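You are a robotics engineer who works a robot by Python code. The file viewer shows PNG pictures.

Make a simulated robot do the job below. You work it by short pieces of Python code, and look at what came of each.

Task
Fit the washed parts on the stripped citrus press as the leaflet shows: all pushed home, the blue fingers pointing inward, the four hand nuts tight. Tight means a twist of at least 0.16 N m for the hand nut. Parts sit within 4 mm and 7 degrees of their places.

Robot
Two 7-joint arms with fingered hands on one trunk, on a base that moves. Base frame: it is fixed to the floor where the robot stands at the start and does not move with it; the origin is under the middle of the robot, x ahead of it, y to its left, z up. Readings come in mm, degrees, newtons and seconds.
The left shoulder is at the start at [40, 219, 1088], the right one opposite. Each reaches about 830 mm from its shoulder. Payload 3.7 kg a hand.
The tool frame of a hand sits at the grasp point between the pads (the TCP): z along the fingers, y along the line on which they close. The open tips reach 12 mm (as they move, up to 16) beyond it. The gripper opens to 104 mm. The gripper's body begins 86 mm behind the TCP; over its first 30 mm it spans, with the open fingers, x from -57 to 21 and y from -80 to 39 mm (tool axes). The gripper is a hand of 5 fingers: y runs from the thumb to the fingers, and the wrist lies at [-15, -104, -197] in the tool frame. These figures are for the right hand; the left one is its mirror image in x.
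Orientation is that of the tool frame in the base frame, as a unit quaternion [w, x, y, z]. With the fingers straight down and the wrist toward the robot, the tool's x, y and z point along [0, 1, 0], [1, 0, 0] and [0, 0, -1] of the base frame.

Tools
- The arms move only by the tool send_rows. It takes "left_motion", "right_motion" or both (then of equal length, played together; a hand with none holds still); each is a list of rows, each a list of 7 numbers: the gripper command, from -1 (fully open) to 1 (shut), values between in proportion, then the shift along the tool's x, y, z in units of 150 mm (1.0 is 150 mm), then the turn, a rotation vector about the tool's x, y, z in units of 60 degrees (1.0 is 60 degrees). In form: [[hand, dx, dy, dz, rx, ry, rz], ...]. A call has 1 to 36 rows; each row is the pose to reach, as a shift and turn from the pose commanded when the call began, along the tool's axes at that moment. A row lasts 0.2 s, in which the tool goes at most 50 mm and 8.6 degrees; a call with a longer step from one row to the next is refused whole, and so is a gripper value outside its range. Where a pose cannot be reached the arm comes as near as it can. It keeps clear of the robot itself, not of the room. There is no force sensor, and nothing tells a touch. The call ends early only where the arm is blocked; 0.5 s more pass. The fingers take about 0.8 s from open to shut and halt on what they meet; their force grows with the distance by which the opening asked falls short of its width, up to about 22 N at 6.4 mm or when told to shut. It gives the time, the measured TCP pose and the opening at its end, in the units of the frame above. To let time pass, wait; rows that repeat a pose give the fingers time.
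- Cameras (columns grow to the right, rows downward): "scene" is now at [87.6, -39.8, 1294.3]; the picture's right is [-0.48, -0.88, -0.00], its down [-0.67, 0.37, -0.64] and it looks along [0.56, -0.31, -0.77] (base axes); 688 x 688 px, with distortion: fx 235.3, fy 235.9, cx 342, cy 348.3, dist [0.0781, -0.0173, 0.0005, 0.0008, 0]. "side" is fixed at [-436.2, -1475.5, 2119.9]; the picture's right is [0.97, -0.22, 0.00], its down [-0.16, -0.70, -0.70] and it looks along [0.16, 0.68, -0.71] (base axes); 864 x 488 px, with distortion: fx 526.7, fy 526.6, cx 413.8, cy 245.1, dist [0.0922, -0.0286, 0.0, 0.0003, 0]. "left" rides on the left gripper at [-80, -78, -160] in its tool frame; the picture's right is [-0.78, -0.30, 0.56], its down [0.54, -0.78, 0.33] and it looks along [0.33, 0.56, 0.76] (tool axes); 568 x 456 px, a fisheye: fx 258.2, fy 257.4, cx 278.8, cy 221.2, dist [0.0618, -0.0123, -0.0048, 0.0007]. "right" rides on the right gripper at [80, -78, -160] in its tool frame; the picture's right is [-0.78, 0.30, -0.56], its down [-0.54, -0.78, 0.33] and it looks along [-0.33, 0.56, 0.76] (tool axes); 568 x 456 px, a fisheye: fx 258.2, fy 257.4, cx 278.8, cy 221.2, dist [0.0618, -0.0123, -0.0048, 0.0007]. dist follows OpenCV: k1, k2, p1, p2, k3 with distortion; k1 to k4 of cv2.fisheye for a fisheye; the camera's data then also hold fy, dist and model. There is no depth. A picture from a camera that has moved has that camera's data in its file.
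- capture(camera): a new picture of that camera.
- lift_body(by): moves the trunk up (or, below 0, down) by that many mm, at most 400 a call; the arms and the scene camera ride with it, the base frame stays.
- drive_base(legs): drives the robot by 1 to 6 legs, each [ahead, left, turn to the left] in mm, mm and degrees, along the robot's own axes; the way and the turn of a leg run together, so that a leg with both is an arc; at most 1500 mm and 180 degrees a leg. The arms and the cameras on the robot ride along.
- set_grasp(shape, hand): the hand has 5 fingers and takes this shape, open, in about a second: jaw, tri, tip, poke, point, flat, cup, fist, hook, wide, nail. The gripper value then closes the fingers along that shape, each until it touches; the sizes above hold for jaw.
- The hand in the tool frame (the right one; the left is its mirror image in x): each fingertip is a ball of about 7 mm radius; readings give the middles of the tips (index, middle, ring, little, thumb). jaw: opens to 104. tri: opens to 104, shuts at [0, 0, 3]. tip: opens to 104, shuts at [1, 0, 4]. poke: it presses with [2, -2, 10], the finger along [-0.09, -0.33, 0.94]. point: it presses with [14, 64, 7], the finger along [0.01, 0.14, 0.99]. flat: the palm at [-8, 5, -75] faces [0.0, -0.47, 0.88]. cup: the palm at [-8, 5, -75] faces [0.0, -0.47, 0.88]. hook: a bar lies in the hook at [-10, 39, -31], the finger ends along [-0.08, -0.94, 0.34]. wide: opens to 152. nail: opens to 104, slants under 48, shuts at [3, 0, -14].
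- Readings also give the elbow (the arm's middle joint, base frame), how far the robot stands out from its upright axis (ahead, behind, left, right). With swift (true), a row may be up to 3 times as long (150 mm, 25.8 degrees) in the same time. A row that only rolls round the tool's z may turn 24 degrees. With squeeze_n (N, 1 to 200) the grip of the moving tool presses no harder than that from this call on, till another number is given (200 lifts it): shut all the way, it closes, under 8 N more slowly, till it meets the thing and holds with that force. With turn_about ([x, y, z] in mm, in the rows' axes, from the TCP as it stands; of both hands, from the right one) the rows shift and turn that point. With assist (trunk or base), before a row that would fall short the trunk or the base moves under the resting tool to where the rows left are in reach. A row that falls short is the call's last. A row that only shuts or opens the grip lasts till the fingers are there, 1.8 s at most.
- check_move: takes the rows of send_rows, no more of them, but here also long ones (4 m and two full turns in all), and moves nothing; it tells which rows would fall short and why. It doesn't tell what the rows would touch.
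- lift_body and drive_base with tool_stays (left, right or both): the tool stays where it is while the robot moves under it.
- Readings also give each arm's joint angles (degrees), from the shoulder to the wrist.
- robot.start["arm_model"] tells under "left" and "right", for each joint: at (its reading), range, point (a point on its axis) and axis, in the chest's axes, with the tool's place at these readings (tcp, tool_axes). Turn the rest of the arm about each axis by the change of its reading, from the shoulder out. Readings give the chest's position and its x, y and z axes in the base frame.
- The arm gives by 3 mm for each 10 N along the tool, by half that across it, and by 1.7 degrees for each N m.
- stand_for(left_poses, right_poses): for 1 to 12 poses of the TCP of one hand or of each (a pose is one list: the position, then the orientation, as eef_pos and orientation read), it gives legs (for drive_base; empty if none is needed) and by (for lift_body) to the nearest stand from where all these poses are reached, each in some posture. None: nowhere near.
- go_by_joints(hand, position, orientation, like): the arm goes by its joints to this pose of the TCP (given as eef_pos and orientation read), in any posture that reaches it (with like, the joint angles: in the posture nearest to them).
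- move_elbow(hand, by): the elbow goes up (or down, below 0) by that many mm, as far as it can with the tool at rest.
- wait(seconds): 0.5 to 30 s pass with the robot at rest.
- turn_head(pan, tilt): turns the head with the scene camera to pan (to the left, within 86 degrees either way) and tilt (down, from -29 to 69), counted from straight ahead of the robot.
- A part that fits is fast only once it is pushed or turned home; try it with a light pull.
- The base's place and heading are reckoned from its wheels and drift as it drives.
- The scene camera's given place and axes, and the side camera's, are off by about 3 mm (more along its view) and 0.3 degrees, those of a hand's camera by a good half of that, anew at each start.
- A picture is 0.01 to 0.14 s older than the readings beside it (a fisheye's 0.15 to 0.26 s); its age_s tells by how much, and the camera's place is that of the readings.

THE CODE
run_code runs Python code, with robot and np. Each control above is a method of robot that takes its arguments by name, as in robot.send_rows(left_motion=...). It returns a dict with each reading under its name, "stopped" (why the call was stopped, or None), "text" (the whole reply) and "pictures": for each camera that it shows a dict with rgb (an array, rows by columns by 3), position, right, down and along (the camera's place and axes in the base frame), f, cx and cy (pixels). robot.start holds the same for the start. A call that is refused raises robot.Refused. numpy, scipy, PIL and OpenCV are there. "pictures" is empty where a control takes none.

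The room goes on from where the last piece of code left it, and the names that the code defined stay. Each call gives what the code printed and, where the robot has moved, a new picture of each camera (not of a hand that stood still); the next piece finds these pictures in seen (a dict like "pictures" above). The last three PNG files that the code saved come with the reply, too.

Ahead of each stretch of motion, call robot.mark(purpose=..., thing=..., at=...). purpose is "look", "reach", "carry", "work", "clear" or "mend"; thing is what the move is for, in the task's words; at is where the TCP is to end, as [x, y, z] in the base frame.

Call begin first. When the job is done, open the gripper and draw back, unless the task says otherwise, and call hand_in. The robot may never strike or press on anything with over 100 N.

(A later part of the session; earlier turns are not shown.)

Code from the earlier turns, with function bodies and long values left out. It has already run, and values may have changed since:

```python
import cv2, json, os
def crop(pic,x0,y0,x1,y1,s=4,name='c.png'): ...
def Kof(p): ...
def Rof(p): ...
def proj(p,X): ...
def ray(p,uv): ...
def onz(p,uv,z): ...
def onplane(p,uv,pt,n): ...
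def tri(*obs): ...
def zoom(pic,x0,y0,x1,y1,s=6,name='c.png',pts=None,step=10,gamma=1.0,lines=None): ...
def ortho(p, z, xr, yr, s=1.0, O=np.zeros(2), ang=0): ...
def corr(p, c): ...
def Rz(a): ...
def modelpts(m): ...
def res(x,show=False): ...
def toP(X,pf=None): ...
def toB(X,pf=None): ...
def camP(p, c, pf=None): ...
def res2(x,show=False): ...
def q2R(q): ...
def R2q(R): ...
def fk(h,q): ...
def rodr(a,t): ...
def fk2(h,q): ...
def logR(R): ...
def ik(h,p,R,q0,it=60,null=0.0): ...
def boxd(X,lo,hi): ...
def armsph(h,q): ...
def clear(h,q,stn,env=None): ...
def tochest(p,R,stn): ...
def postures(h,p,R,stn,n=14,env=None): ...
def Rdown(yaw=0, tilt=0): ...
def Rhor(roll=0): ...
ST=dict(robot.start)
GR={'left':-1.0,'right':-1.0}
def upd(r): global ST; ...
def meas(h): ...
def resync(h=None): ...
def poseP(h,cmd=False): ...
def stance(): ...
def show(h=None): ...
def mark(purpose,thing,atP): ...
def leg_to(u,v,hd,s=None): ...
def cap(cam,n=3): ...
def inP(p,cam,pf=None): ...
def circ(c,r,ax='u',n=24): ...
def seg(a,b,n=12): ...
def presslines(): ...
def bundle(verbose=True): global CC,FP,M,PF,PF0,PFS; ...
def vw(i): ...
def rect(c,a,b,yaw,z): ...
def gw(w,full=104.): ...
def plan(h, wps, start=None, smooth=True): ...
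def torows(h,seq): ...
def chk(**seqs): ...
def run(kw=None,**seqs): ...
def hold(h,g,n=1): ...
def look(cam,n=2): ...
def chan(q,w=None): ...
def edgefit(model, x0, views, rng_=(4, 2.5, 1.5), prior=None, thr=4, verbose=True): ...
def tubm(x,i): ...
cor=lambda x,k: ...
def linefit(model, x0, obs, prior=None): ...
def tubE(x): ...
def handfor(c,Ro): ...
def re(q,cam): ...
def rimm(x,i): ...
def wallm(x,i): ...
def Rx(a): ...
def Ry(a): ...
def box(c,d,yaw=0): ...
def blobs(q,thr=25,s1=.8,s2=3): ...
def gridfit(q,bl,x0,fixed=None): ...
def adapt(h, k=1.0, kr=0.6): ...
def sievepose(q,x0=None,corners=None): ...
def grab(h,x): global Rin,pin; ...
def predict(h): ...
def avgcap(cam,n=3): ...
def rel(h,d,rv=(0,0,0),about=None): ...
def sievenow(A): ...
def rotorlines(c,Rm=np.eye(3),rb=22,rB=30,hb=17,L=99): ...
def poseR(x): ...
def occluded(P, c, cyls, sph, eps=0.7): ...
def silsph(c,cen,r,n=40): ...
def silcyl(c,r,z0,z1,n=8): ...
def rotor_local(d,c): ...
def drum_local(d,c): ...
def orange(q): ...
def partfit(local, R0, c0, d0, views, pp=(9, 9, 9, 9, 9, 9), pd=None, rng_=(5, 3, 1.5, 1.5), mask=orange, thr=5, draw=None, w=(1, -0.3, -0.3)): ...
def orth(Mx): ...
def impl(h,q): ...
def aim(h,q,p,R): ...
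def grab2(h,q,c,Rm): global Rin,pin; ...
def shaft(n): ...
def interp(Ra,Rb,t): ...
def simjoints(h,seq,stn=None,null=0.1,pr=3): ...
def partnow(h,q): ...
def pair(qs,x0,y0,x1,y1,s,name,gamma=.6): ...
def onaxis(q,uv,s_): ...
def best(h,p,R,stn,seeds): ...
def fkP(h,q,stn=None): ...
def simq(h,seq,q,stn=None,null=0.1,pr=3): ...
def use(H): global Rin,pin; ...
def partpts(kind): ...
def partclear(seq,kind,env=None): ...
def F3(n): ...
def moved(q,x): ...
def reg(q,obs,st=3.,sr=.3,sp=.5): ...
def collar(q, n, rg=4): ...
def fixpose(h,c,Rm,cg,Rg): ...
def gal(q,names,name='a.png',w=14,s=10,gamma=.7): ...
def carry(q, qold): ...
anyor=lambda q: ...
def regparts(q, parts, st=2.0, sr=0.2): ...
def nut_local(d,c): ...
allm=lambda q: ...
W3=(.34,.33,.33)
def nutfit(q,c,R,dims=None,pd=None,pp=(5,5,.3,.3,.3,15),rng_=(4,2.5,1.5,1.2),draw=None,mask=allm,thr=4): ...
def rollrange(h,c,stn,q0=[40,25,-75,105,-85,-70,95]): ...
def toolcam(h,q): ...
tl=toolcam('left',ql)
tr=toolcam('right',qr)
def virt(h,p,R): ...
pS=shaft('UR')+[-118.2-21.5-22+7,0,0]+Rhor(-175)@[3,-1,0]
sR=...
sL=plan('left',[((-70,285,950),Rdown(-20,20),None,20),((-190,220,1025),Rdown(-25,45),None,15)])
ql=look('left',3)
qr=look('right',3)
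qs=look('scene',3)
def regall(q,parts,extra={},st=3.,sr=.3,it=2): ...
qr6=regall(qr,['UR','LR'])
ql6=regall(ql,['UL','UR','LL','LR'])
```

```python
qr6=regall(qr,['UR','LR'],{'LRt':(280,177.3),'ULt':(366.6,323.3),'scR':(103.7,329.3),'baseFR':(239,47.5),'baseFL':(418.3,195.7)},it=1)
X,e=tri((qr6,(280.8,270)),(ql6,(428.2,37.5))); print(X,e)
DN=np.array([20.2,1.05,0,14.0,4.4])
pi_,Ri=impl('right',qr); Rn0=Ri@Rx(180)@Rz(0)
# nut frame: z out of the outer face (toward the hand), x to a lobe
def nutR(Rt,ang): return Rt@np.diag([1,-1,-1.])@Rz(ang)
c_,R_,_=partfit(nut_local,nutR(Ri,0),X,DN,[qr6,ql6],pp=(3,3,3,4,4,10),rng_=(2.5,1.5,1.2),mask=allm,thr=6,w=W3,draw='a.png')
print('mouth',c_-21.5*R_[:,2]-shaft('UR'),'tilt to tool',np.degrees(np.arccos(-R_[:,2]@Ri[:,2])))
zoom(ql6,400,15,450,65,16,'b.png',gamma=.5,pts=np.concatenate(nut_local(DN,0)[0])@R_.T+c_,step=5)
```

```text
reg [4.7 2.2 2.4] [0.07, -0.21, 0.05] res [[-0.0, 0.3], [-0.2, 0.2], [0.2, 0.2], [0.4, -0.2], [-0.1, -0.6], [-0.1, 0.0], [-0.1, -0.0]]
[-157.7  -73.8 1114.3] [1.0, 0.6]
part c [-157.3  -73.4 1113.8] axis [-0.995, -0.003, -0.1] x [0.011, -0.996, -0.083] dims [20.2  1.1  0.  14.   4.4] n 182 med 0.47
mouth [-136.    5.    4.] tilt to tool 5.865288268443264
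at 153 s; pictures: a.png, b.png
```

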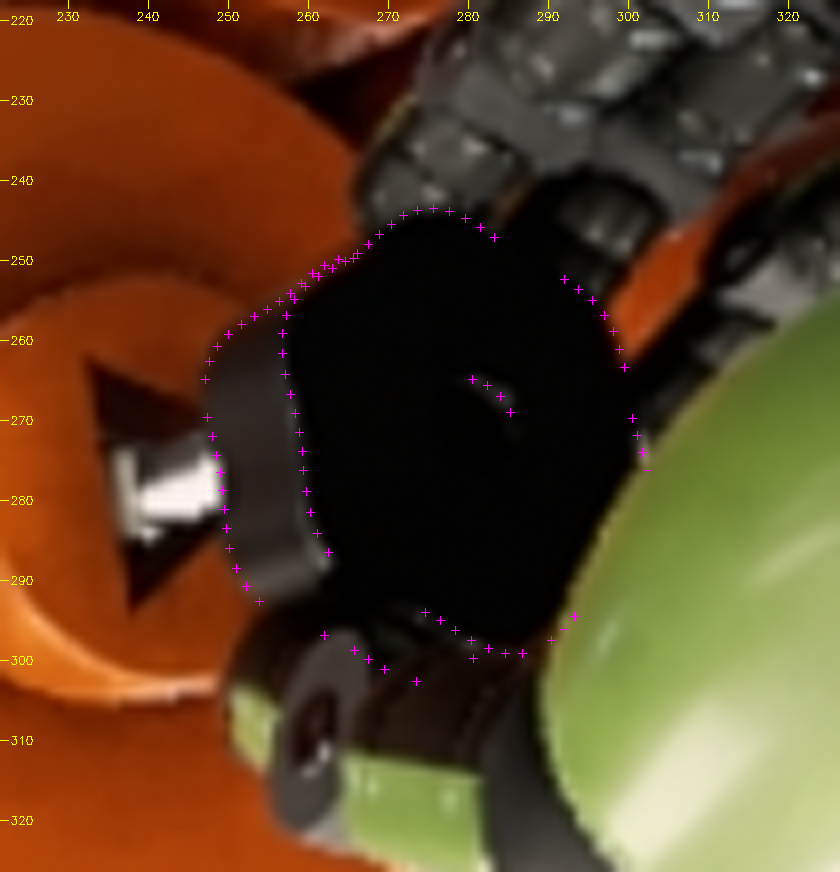

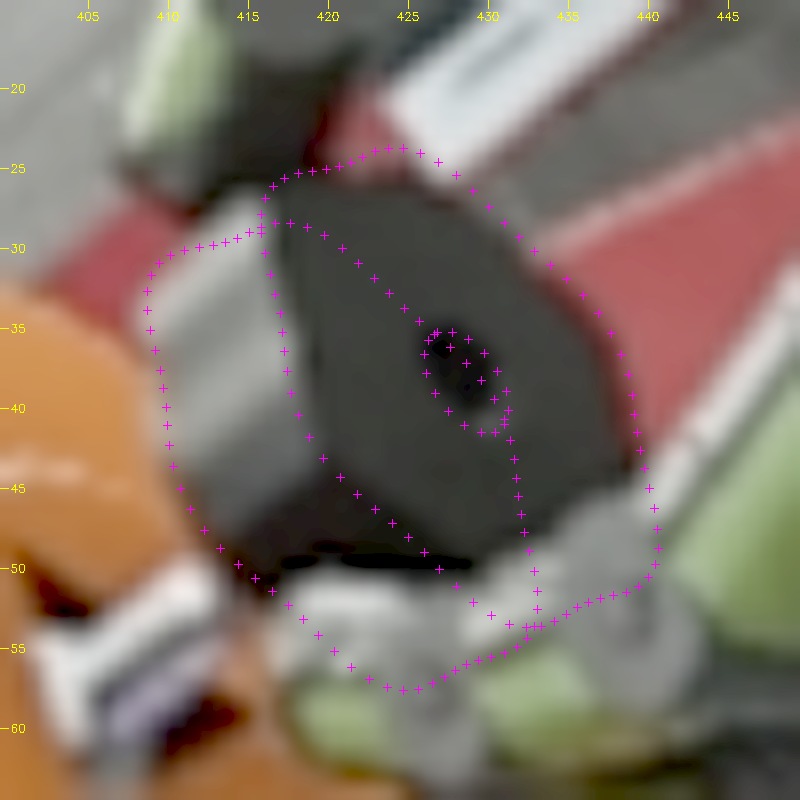

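```python
def polymask(polys):
    def f(q):
        m=np.zeros(q['rgb'].shape[:2],np.uint8); cv2.fillPoly(m,[np.array(polys[id(q)],np.int32)],1); return cv2.erode(m,np.ones((3,3),np.uint8))>0
    return f
pm=polymask({id(qr6):[(244,255),(268,243),(282,241),(284,252),(295,254),(304,262),(292,280),(290,300),(279,301),(276,285),(262,293),(246,294)],
             id(ql6):[(405,32),(414,26),(418,30),(420,23),(432,24),(442,36),(441,45),(425,47),(412,51),(406,45)]})
def implreg(h,q):
    t=tl if h=='left' else tr; Rc=Rof(q); R=Rc@Rof(t).T; return q['position']-R@t['position'],R
for tilt in(1e-3,4):
    c_,R_,d_=partfit(nut_local,nutR(Ri,0),X,DN,[qr6,ql6],pp=(3,3,3,tilt,tilt,10),pd=np.array([2,.5,.1,2,1]),rng_=(2.5,1.5,1.2),mask=pm,thr=6,w=W3,draw='a.png')
    pi2,Ri2=implreg('right',qr6); print('in tool',Ri2.T@(c_-pi2),np.round(Ri2.T@R_[:,2],3),'mouth',c_-21.5*R_[:,2]-shaft('UR'))
zoom(ql6,400,15,450,65,16,'b.png',gamma=.5,pts=np.concatenate(nut_local(d_,0)[0])@R_.T+c_,step=5)
```

```text
part c [-157.5  -73.8 1113.7] axis [-1.0, 0.003, 0.002] x [-0.003, -0.999, -0.047] dims [19.4  1.2  0.  16.2  5. ] n 129 med 0.26
in tool [-3.1  0.8 -7.1] [-0. -0. -1.] mouth [-136.     4.5    1.8]
part c [-157.4  -73.6 1113.6] axis [-0.998, -0.005, -0.069] x [0.011, -0.996, -0.084] dims [19.7  1.1 -0.  15.5  4.9] n 135 med 0.22
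in tool [-3.3  1.  -6.9] [ 0.   0.1 -1. ] mouth [-135.9    4.9    3.2]
at 153 s; pictures: a.png, b.png
```

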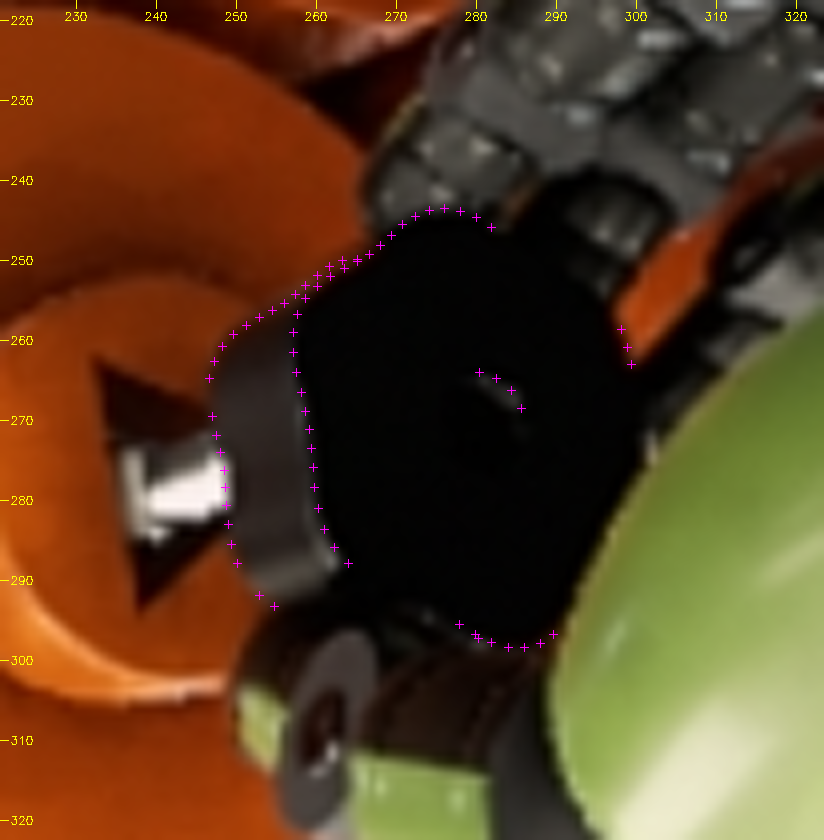

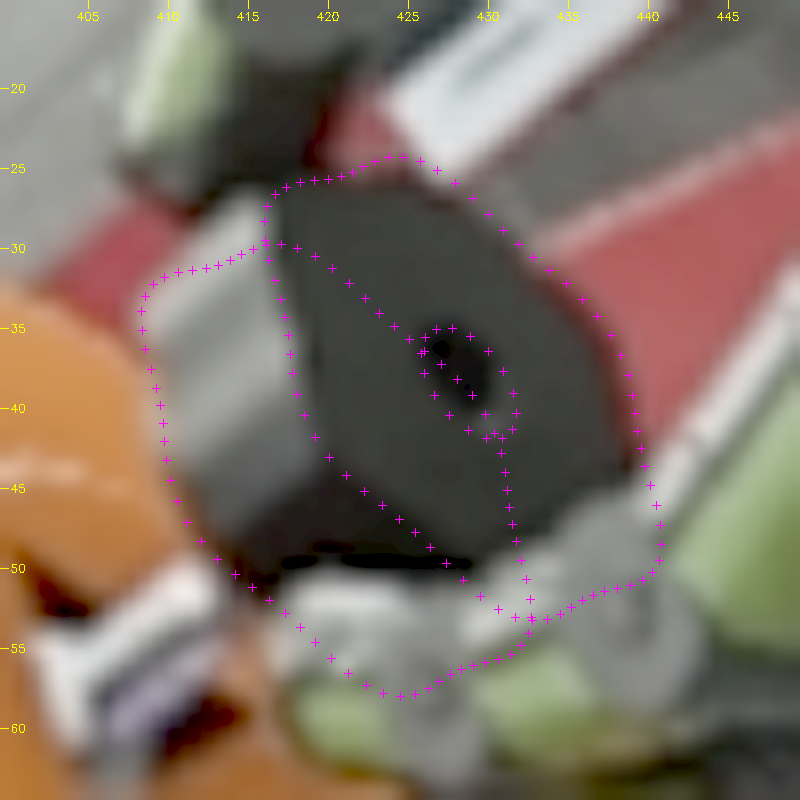

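```python
NR=np.array([-3.1,1.0,-7.0])
p,R=poseP('right',True)
mark('work','hand nut',shaft('UR')+[-117,0,0])
run(right=plan('right',[(p+[10,-4.5,-2.2],None,None,6)])); show('right')
ql=look('left',3); qr=look('right',3)
def track(qo,qn,pts,w=7,s=6):
    # follow small patches from a registered picture into a new one; pts: {name: uv in the old picture}
    out={}; a=cv2.resize(qo['rgb'].astype(np.float32),None,fx=4,fy=4,interpolation=cv2.INTER_CUBIC); b=cv2.resize(qn['rgb'].astype(np.float32),None,fx=4,fy=4,interpolation=cv2.INTER_CUBIC)
    qp=moved(qn,qo['x'])
    for k,uv in pts.items():
        X=F3(k) if isinstance(k,str) else np.array(k); un=proj(qp,X)[0]+np.array(uv)-proj(qo,X)[0]
        t=cv2.getRectSubPix(a,(8*w+1,8*w+1),(uv[0]*4+1.5,uv[1]*4+1.5)); I=cv2.getRectSubPix(b,(8*(w+s)+1,8*(w+s)+1),(un[0]*4+1.5,un[1]*4+1.5))
        m=cv2.matchTemplate(I,t,cv2.TM_CCOEFF_NORMED); j,i=np.unravel_index(m.argmax(),m.shape)
        if m.max()>.75: out[k]=tuple(un+np.array([i-4*s,j-4*s])/4)
    return out
ex=track(qr6,qr,{'LRt':(280,177.3),'ULt':(366.6,323.3),'scR':(103.7,329.3),'baseFR':(239,47.5),'baseFL':(418.3,195.7)}); print(ex)
qr7=reg(qr,{**regparts(carry(qr,qr6),['UR','LR']),**ex}); ql7=regall(ql,['UL','UR','LL','LR'],it=1)
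pi2,Ri2=implreg('right',qr7); c=pi2+Ri2@NR; print('nut',c-shaft('UR'),'axis',np.round(Ri2[:,2],3))
zoom(qr7,220,230,320,320,10,'a.png',gamma=.5,pts=[F3('URt'),c],lines=[seg(F3('URt')+[15,0,0],F3('URt')+[-30,0,0])],step=5); zoom(ql7,390,10,460,80,13,'b.png',gamma=.5,pts=[F3('URt'),c],lines=[seg(F3('URt')+[15,0,0],F3('URt')+[-30,0,0])],step=5)
```

```text
right P [-144.5  -86.3 1109.2] err [ 0.2 -0.4 -1.2] [-0.1  0.2 -0.2] w 32.8 q [ 111.   30. -100.  127.   52.  -85.  -75.] elb [-339.9 -369.3 1264.7] (143, 'shR', 145)
stance [-648.3  -11.1    0.3 1164.8] t 153.6
{'LRt': (np.float64(289.2437200519735), np.float64(178.78842205328726)), 'scR': (np.float64(107.75797042776205), np.float64(334.6866564398317)), 'baseFR': (np.float64(245.4381226160946), np.float64(45.73868663119623)), 'baseFL': (np.float64(424.3321703358288), np.float64(196.8100640645025))}
reg [3.5 2.2 2.2] [0.14, -0.03, 0.01] res [[-0.1, 0.4], [-0.1, 0.2], [0.3, -0.2], [-0.0, -0.3], [-0.1, 0.1], [-0.1, -0.1]]
reg [ 0.7  0.7 -0.2] [-0.03, 0.01, 0.12] res [[0.0, -0.0], [-0.1, -0.1], [0.1, -0.0], [-0.0, 0.2]]
nut [-147.8   -1.7   -1.3] axis [ 1. -0. -0.]
at 154 s; pictures: scene, right, side, a.png, b.png
```

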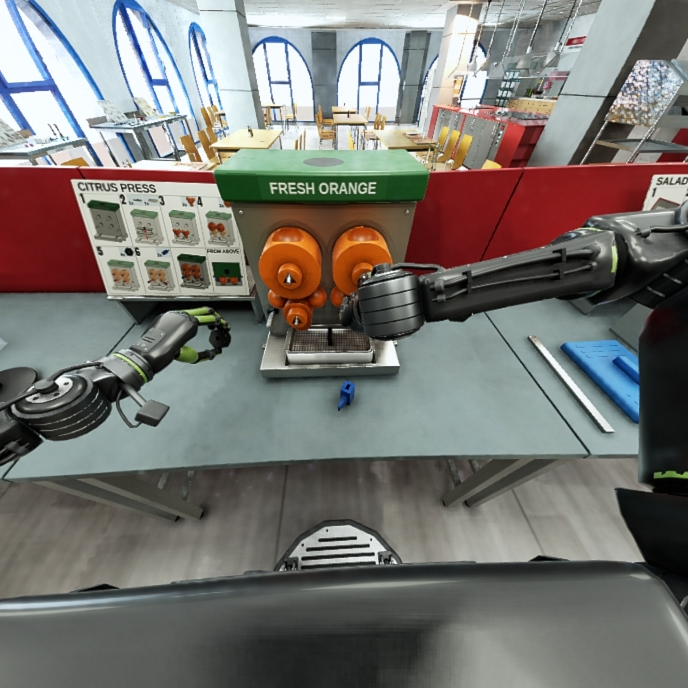

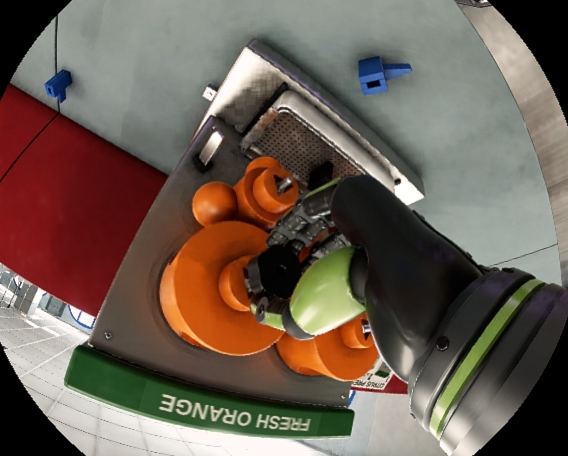

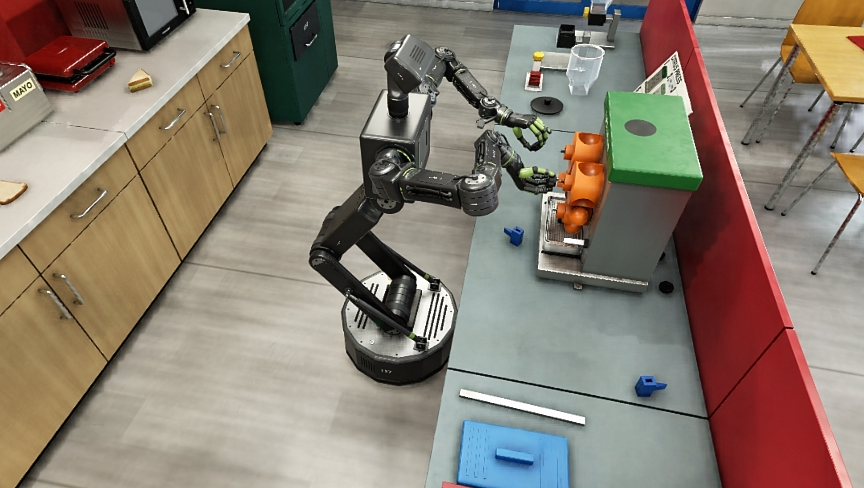

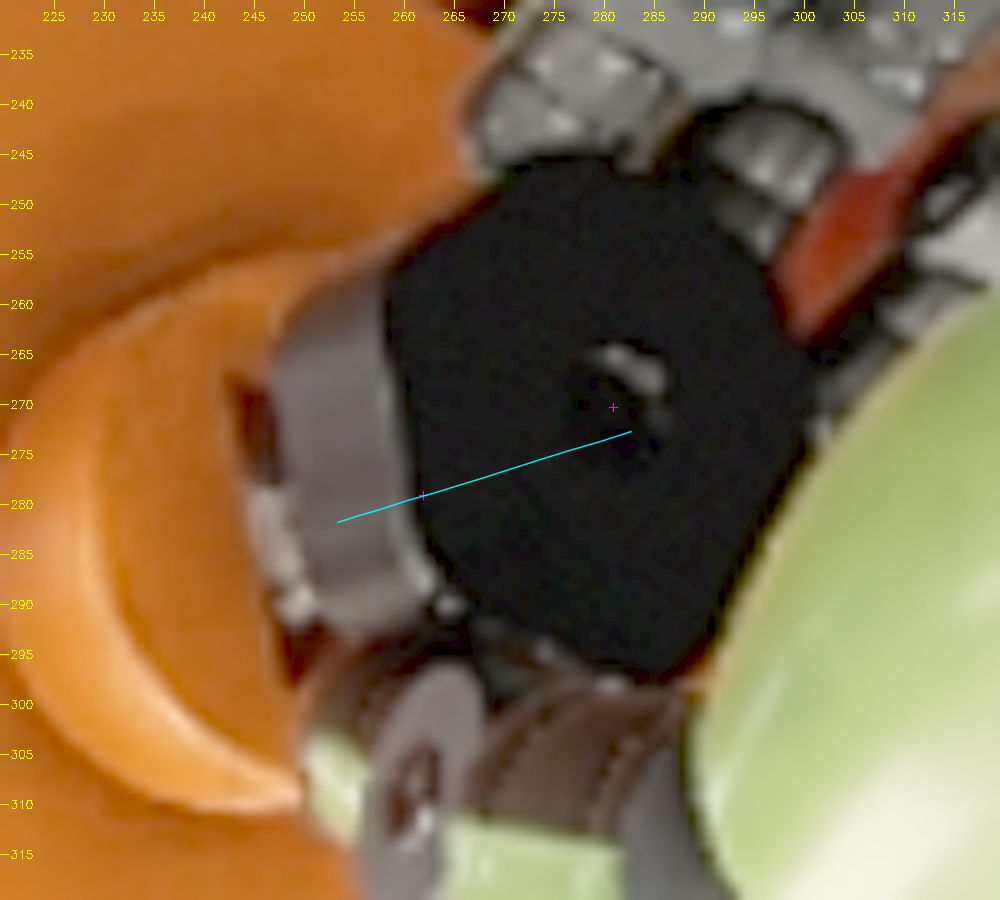

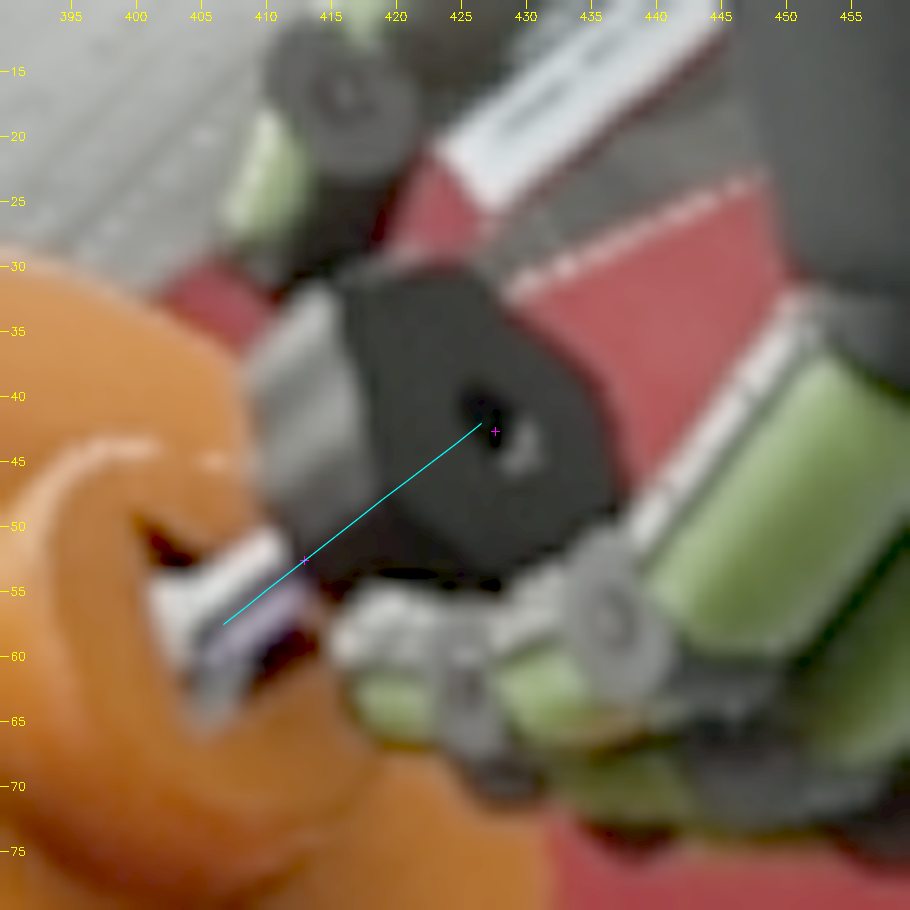

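```python
def nutlook(h='right',n='UR',parts=('UR','LR'),zz=True):
    global ql,qr,qr7,ql7,ex
    ql=look('left',3); qr=look('right',3)
    ex=track(qr7,qr,ex,s=8); qr7=reg(qr,{**regparts(carry(qr,qr7),parts),**ex}); ql7=regall(ql,['UL','UR','LL','LR'],it=1)
    pi2,Ri2=implreg('right',qr7); c=pi2+Ri2@NR; print('nut',c-shaft(n),'axis',np.round(Ri2[:,2],3).tolist())
    L=[seg(F3(n+'t')+[15,0,0],F3(n+'t')+[-30,0,0])]
    zoom(qr7,220,230,320,320,10,'a.png',gamma=.5,pts=[F3(n+'t'),c],lines=L,step=5); zoom(ql7,385,15,455,85,13,'b.png',gamma=.5,pts=[F3(n+'t'),c],lines=L,step=5)
p,R=poseP('right',True)
run(right=plan('right',[(p+[3,1.5,1.2],None,None,4),(p+[11,1.5,1.2],None,None,2.7)],smooth=False)); show('right'); print(ST['right_fingertips'])
nutlook()
```

```text
right P [-132.7  -83.  1111. ] err [ 1.   1.4 -0.6] [-0.   0.3 -0.4] w 32.8 q [ 110.   30. -100.  125.   52.  -84.  -76.] elb [-335.  -365.7 1262.6] (151, 'shR', 135)
stance [-648.3  -11.2    0.3 1164.8] t 154.6
[[5.6, 21.9, 5.0], [-9.8, 23.5, 4.5], [-27.7, 16.6, 0.7], [-42.8, 19.2, -11.9], [0.3, -27.3, 2.9]]
reg [2.4 1.8 2.6] [0.11, -0.2, 0.09] res [[-0.3, 0.1], [-0.0, 0.2], [0.5, -0.4], [0.0, 0.3], [-0.1, -0.2]]
reg [ 0.7  0.9 -0.2] [-0.05, -0.02, 0.11] res [[0.1, 0.1], [-0.1, -0.2], [0.0, 0.0], [-0.1, 0.2]]
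nut [-139.6    0.4    1.2] axis [1.0, -0.003, 0.001]
at 155 s; pictures: scene, right, side, a.png, b.png
```

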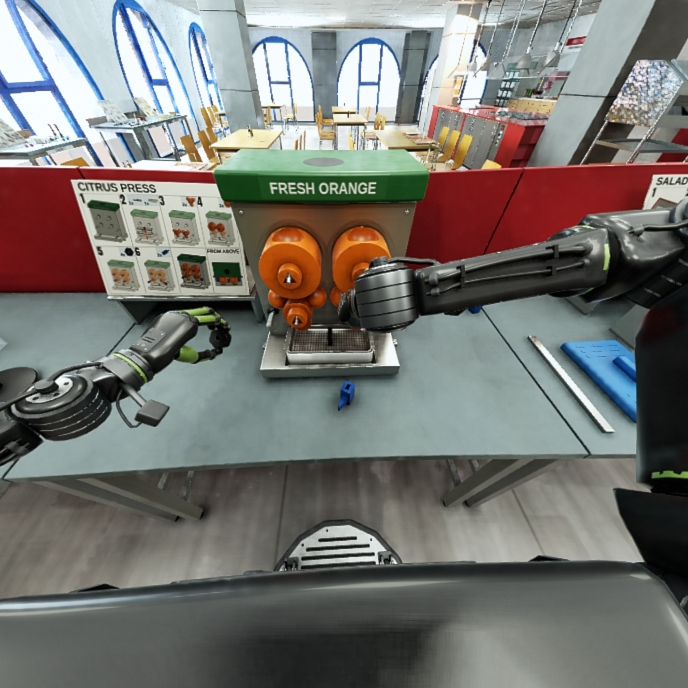

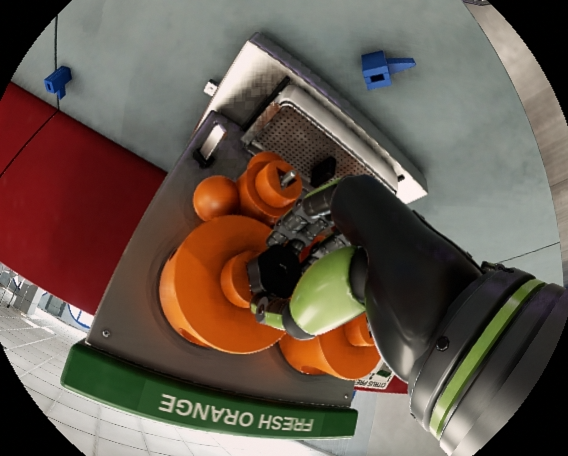

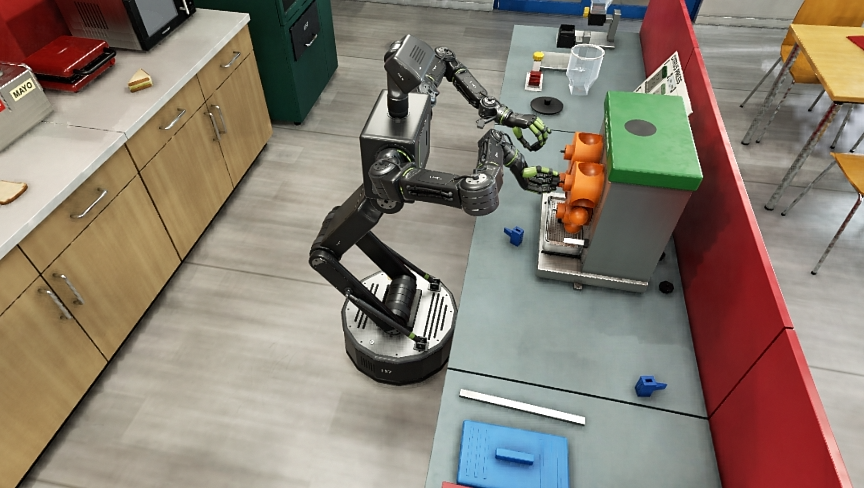

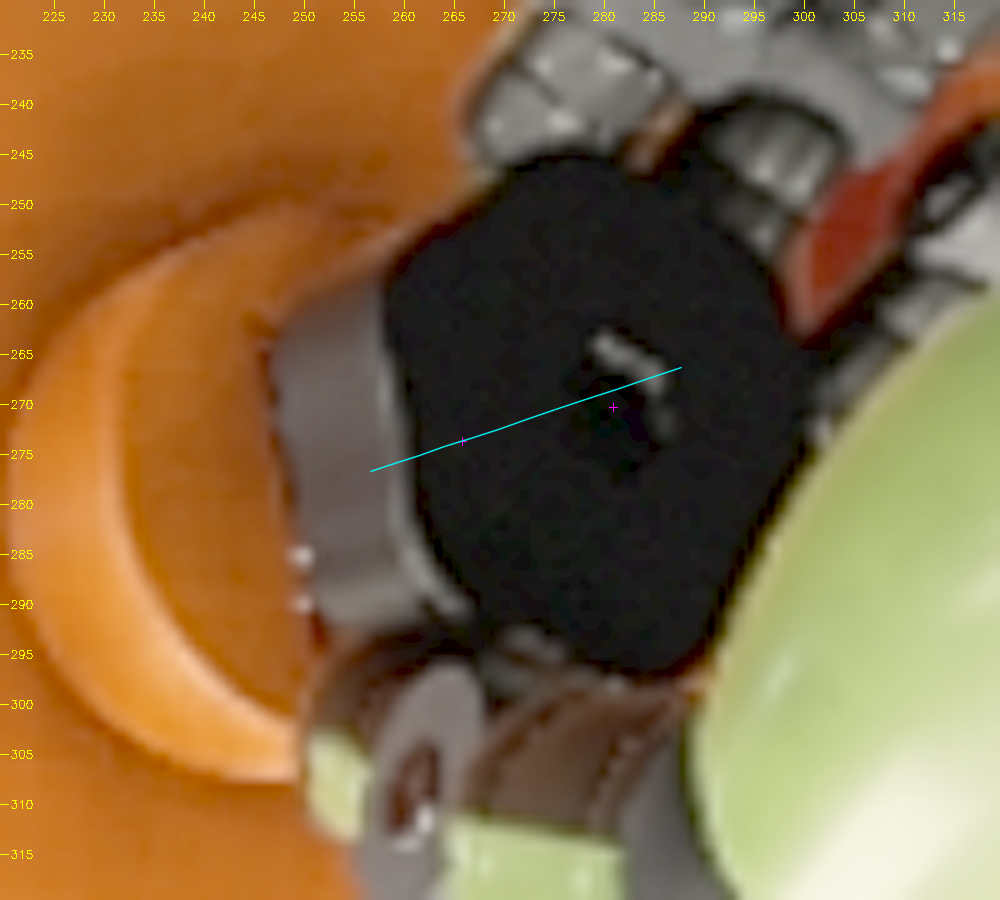

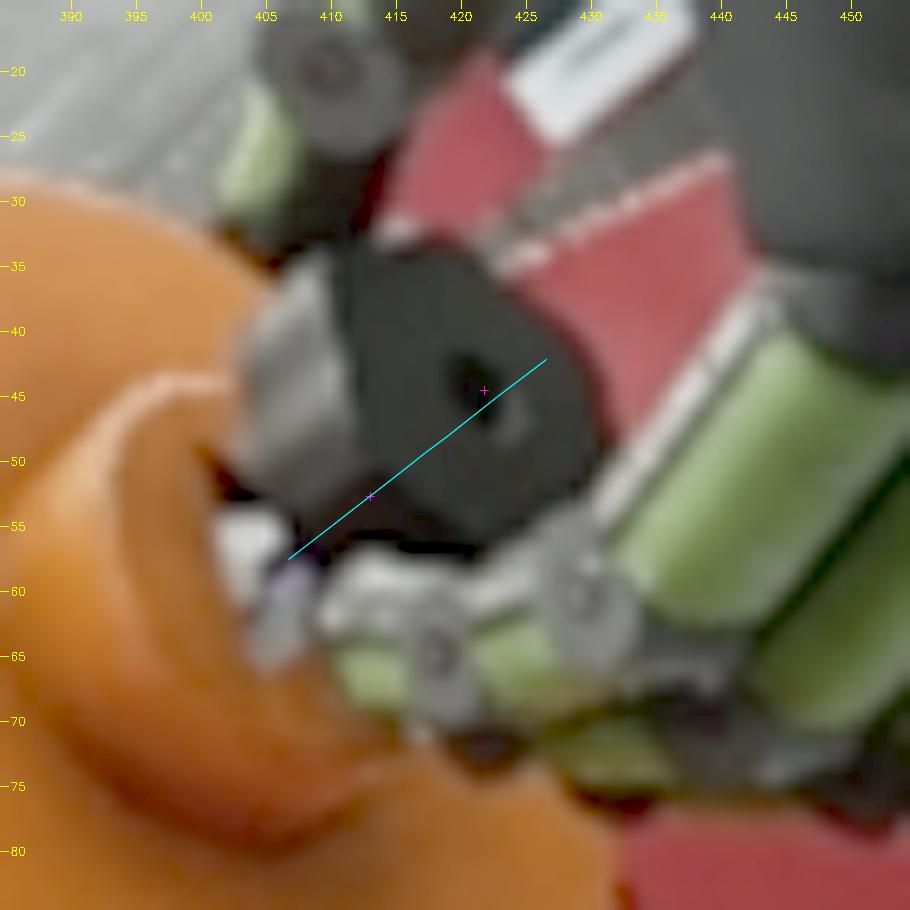

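```python
print(tri((qr7,(280.9,270.2)),(ql7,(421.8,45.2)))[0]-shaft('UR'))
p,R=poseP('right',True)
run(right=plan('right',[(p+[7,-.3,-.7],None,None,2.4)],smooth=False)); show('right'); print(ST['right_fingertips'])
nutlook()
```

```text
[-139.1    0.7    0.7]
right P [-126.7  -83.9 1111.3] err [-0.   0.9  0.4] [-0.1  0.1  0. ] w 30.8 q [ 110.   30. -100.  124.   51.  -83.  -78.] elb [-341.2 -367.5 1256. ] (152, 'shR', 130)
stance [-648.3  -11.     0.3 1164.8] t 155.5
[[5.6, 21.9, 5.0], [-9.8, 23.5, 4.5], [-27.7, 16.6, 0.7], [-42.8, 19.2, -11.9], [0.3, -27.3, 2.9]]
reg [3.4 3.5 2.7] [0.2, -0.12, -0.04] res [[-0.3, 0.0], [0.0, 0.3], [0.4, -0.1], [0.1, 0.1], [-0.2, -0.1]]
reg [ 0.9  0.9 -0.2] [0.0, -0.03, 0.09] res [[0.1, 0.0], [-0.1, -0.1], [-0.1, 0.0], [-0.0, 0.1]]
nut [-132.    -0.2    0.9] axis [1.0, -0.004, 0.001]
at 156 s; pictures: scene, right, side, a.png, b.png
```

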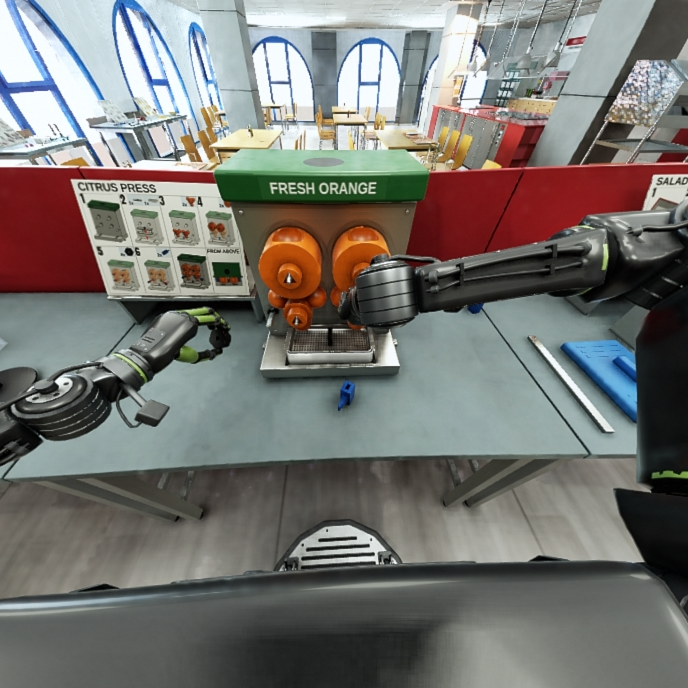

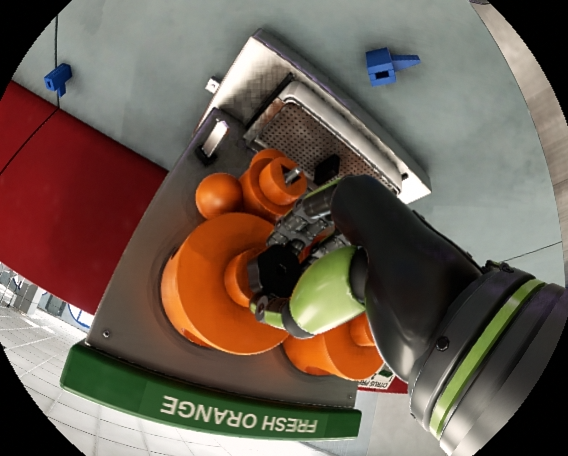

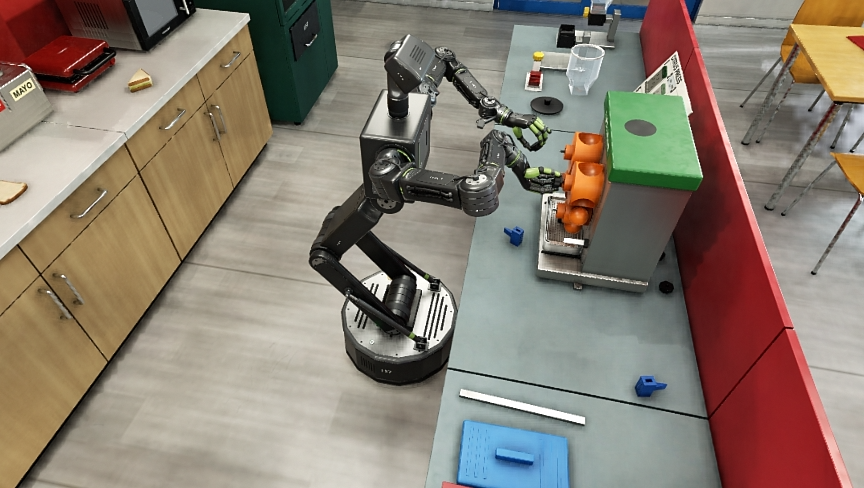

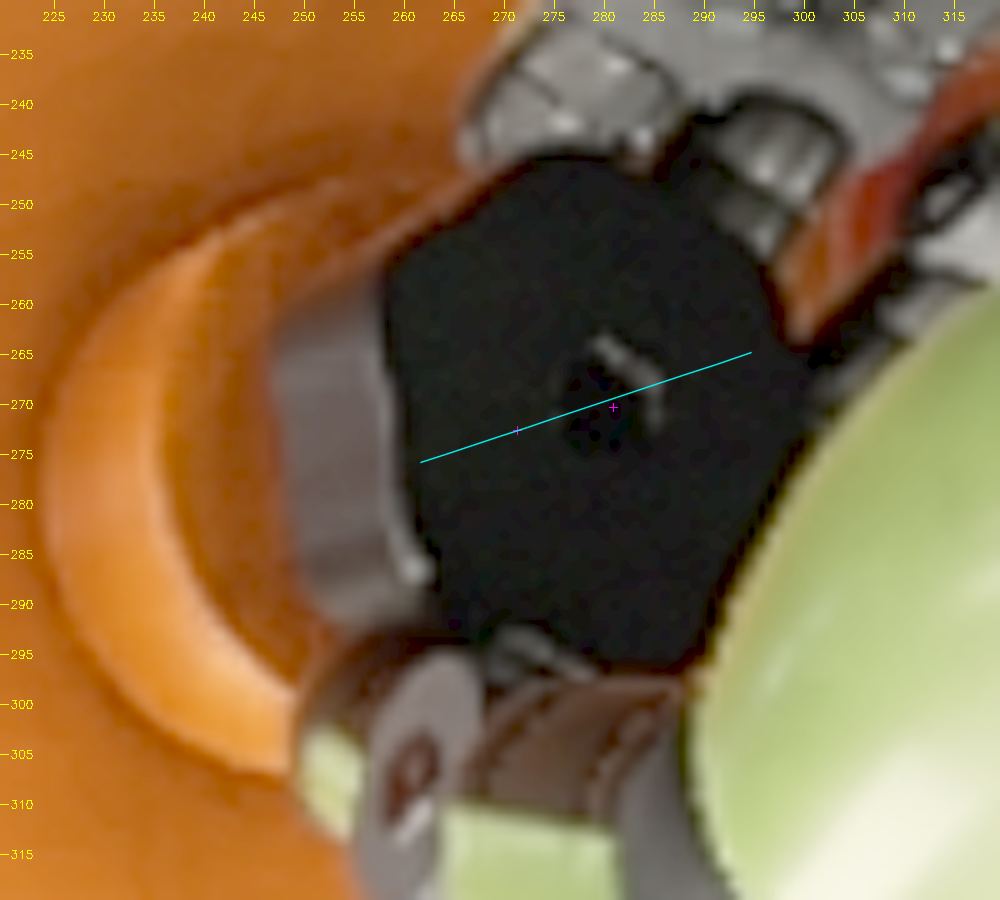

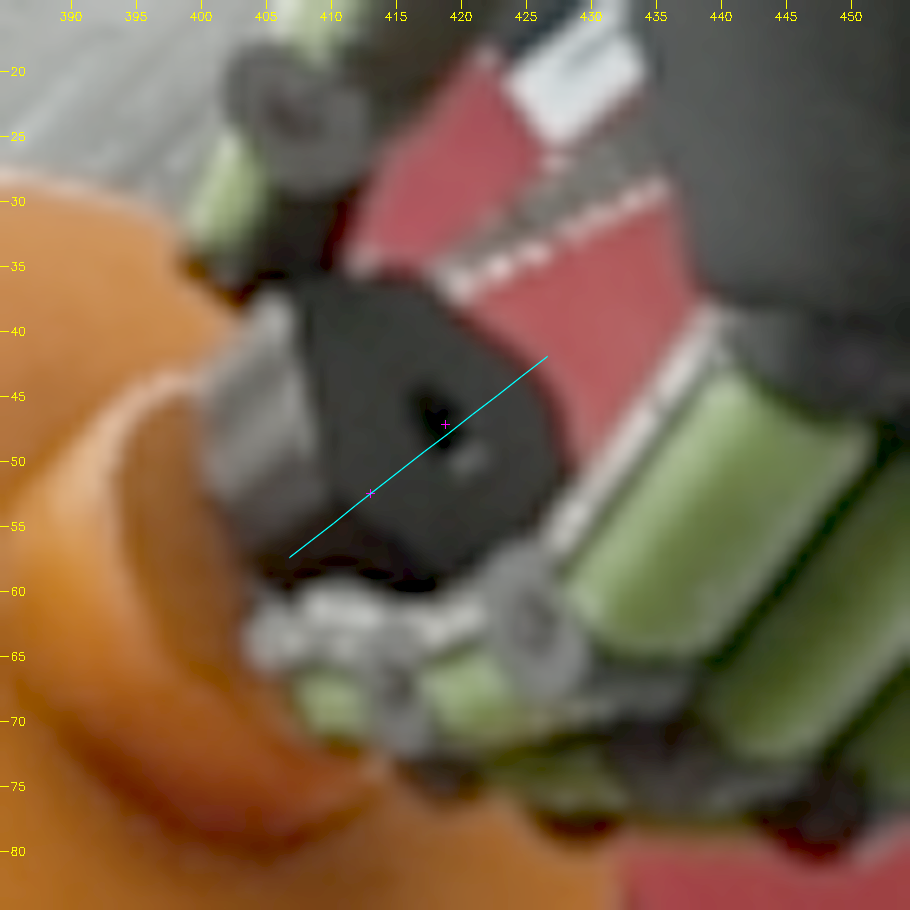

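```python
qA=qr
p,R=poseP('right',True)
run(right=plan('right',[(p+[4,0,-.4],None,None,2)],smooth=False)); show('right'); print(ST['right_fingertips'])
nutlook()
```

```text
right P [-125.9  -82.4 1110.8] err [-3.2  2.3  0.3] [ 0.1  0.1 -0.2] w 30.8 q [ 110.   30. -100.  123.   51.  -82.  -78.] elb [-340.9 -367.7 1258.6] (152, 'shR', 127)
stance [-649.8  -10.5    0.3 1164.6] t 156.4
[[5.6, 21.9, 5.0], [-9.8, 23.5, 4.5], [-27.7, 16.6, 0.7], [-42.8, 19.2, -11.9], [0.3, -27.3, 2.9]]
reg [4.8 1.3 2.8] [0.08, -0.19, 0.04] res [[-0.4, 0.1], [-0.0, 0.1], [0.6, -0.2], [0.1, 0.3], [-0.1, -0.2]]
reg [-0.3  1.7 -0.5] [0.03, -0.02, 0.08] res [[0.0, -0.0], [-0.0, -0.2], [0.0, 0.1], [-0.1, 0.2]]
nut [-129.7   -0.3    0.7] axis [1.0, -0.003, 0.002]
at 156 s; pictures: scene, side, a.png, b.png
```

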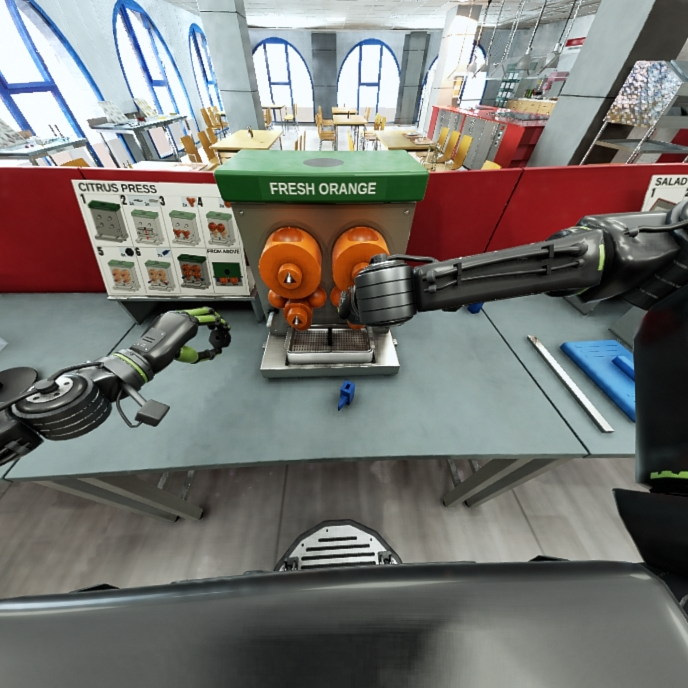

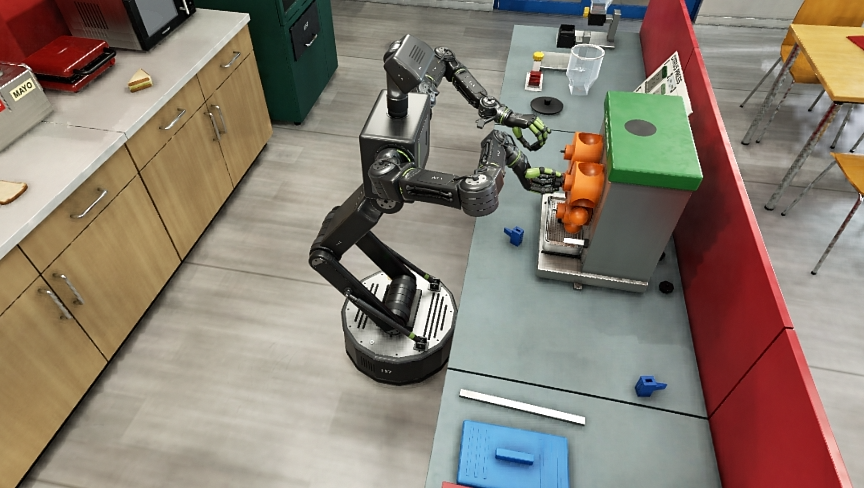

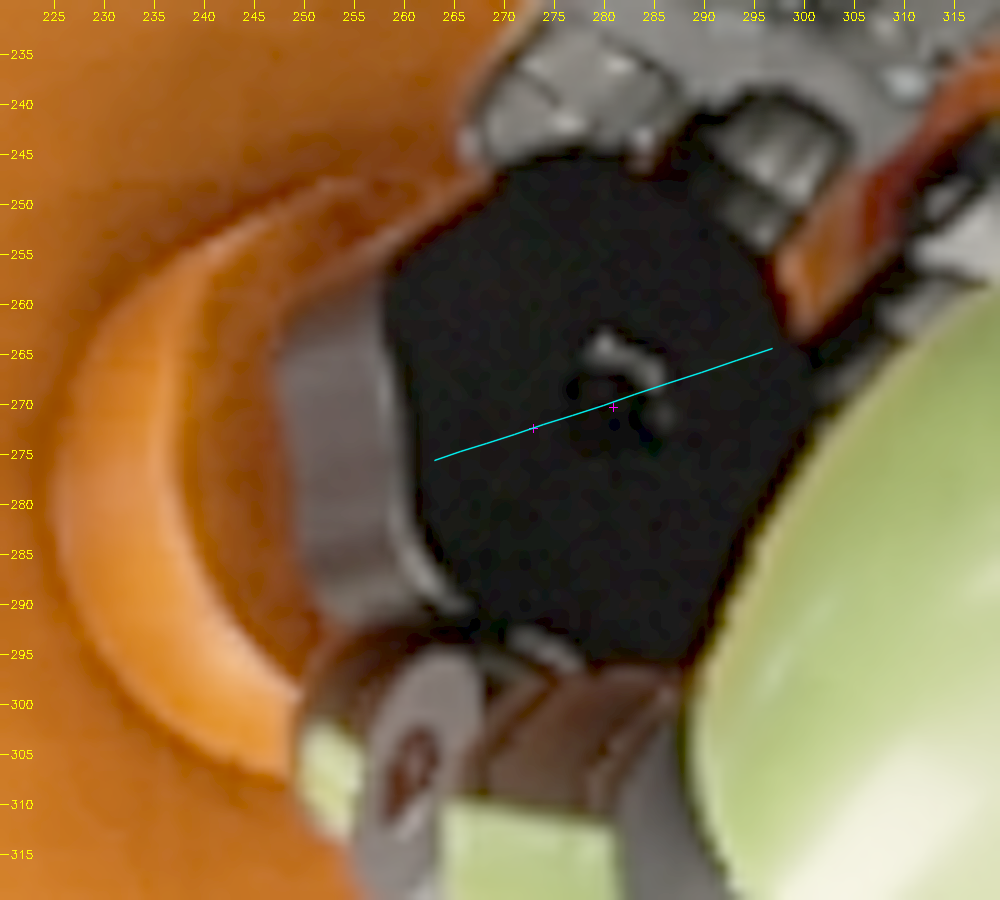

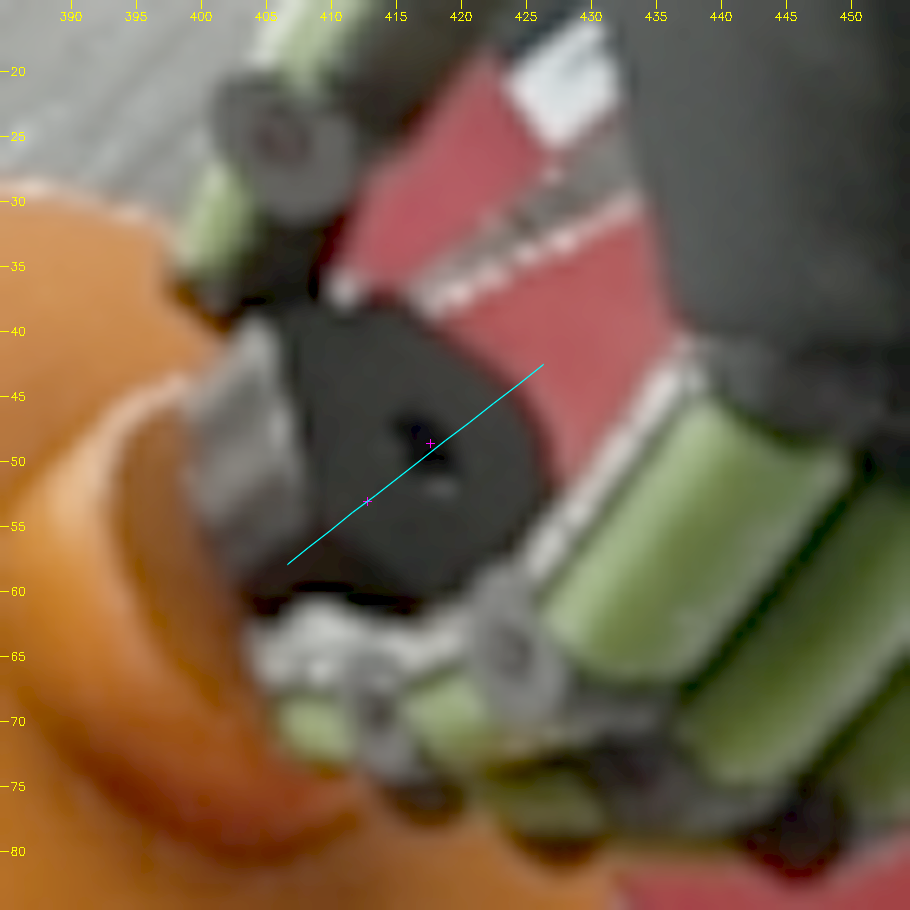

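```python
AX={'right':np.array([-2.6,-1.3,0]),'left':np.array([2.6,-1.3,0])}
def rollseq(h,ang,adv=0.,g=None,step=15.,start=None,ax=None):
    p,R=poseP(h,True) if start is None else start[:2]; g=GR[h] if g is None else g; ax=AX[h] if ax is None else ax; A=p+R@ax
    n=int(np.ceil(abs(ang)/step))+1; w=np.ones(n); w[0]=w[-1]=.5; t=np.cumsum(w)/w.sum()
    return [(A+R[:,2]*adv*s-R@Rz(ang*s)@ax,R@Rz(ang*s),g) for s in t]
def roll_of(h,cmd=False):
    R=poseP(h,cmd)[1]; Q=Rhor(0).T@R; return np.degrees(np.arctan2(Q[1,0],Q[0,0]))
sR=rollseq('right',120,adv=0.5); print(len(sR))
r=chk(right=rollseq('right',225,adv=1.0))
run(right=sR); show('right'); print(roll_of('right'),ST['right_fingertips'])
ql=look('left',3); qr=look('right',3); ql7=regall(ql,['UL','UR','LL','LR'],it=1)
L=[seg(F3('URt')+[15,0,0],F3('URt')+[-30,0,0])]; T=[shaft('UR')+[u,0,0] for u in(-130,-125,-120)]
zoom(qr,220,230,320,320,10,'a.png',gamma=.5,step=5); zoom(ql7,385,15,455,85,13,'b.png',gamma=.5,pts=T,lines=L,step=5)
```

```text
9
check: every row is in reach
right fingertips at the last pose, as now bent (base frame): [[256.0, -360.0, 1134.0], [251.0, -370.0, 1122.0], [246.0, -374.0, 1104.0], [229.0, -380.0, 1094.0], [269.0, -329.0, 1098.0]]
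right P [-124.2  -78.2 1110.6] err [-2.   1.5 -0.1] [-0.4  0.2  0.2] w 30.7 q [ 35.  39. -48. 127. -35. -32.  19.] elb [-448.5 -419.5  962.8] (161, 'shR', 126)
stance [-649.1  -10.4    0.3 1162.7] t 158.7
-55.355825131256616 [[5.6, 21.9, 5.0], [-10.0, 20.9, 4.4], [-27.7, 16.6, 0.7], [-42.8, 19.2, -11.9], [0.3, -27.3, 2.9]]
reg [-0.1  1.6 -0.7] [0.06, 0.03, 0.04] res [[-0.0, 0.0], [-0.0, -0.1], [-0.0, -0.0], [0.0, 0.1]]
at 159 s; pictures: scene, right, side, a.png, b.png
```

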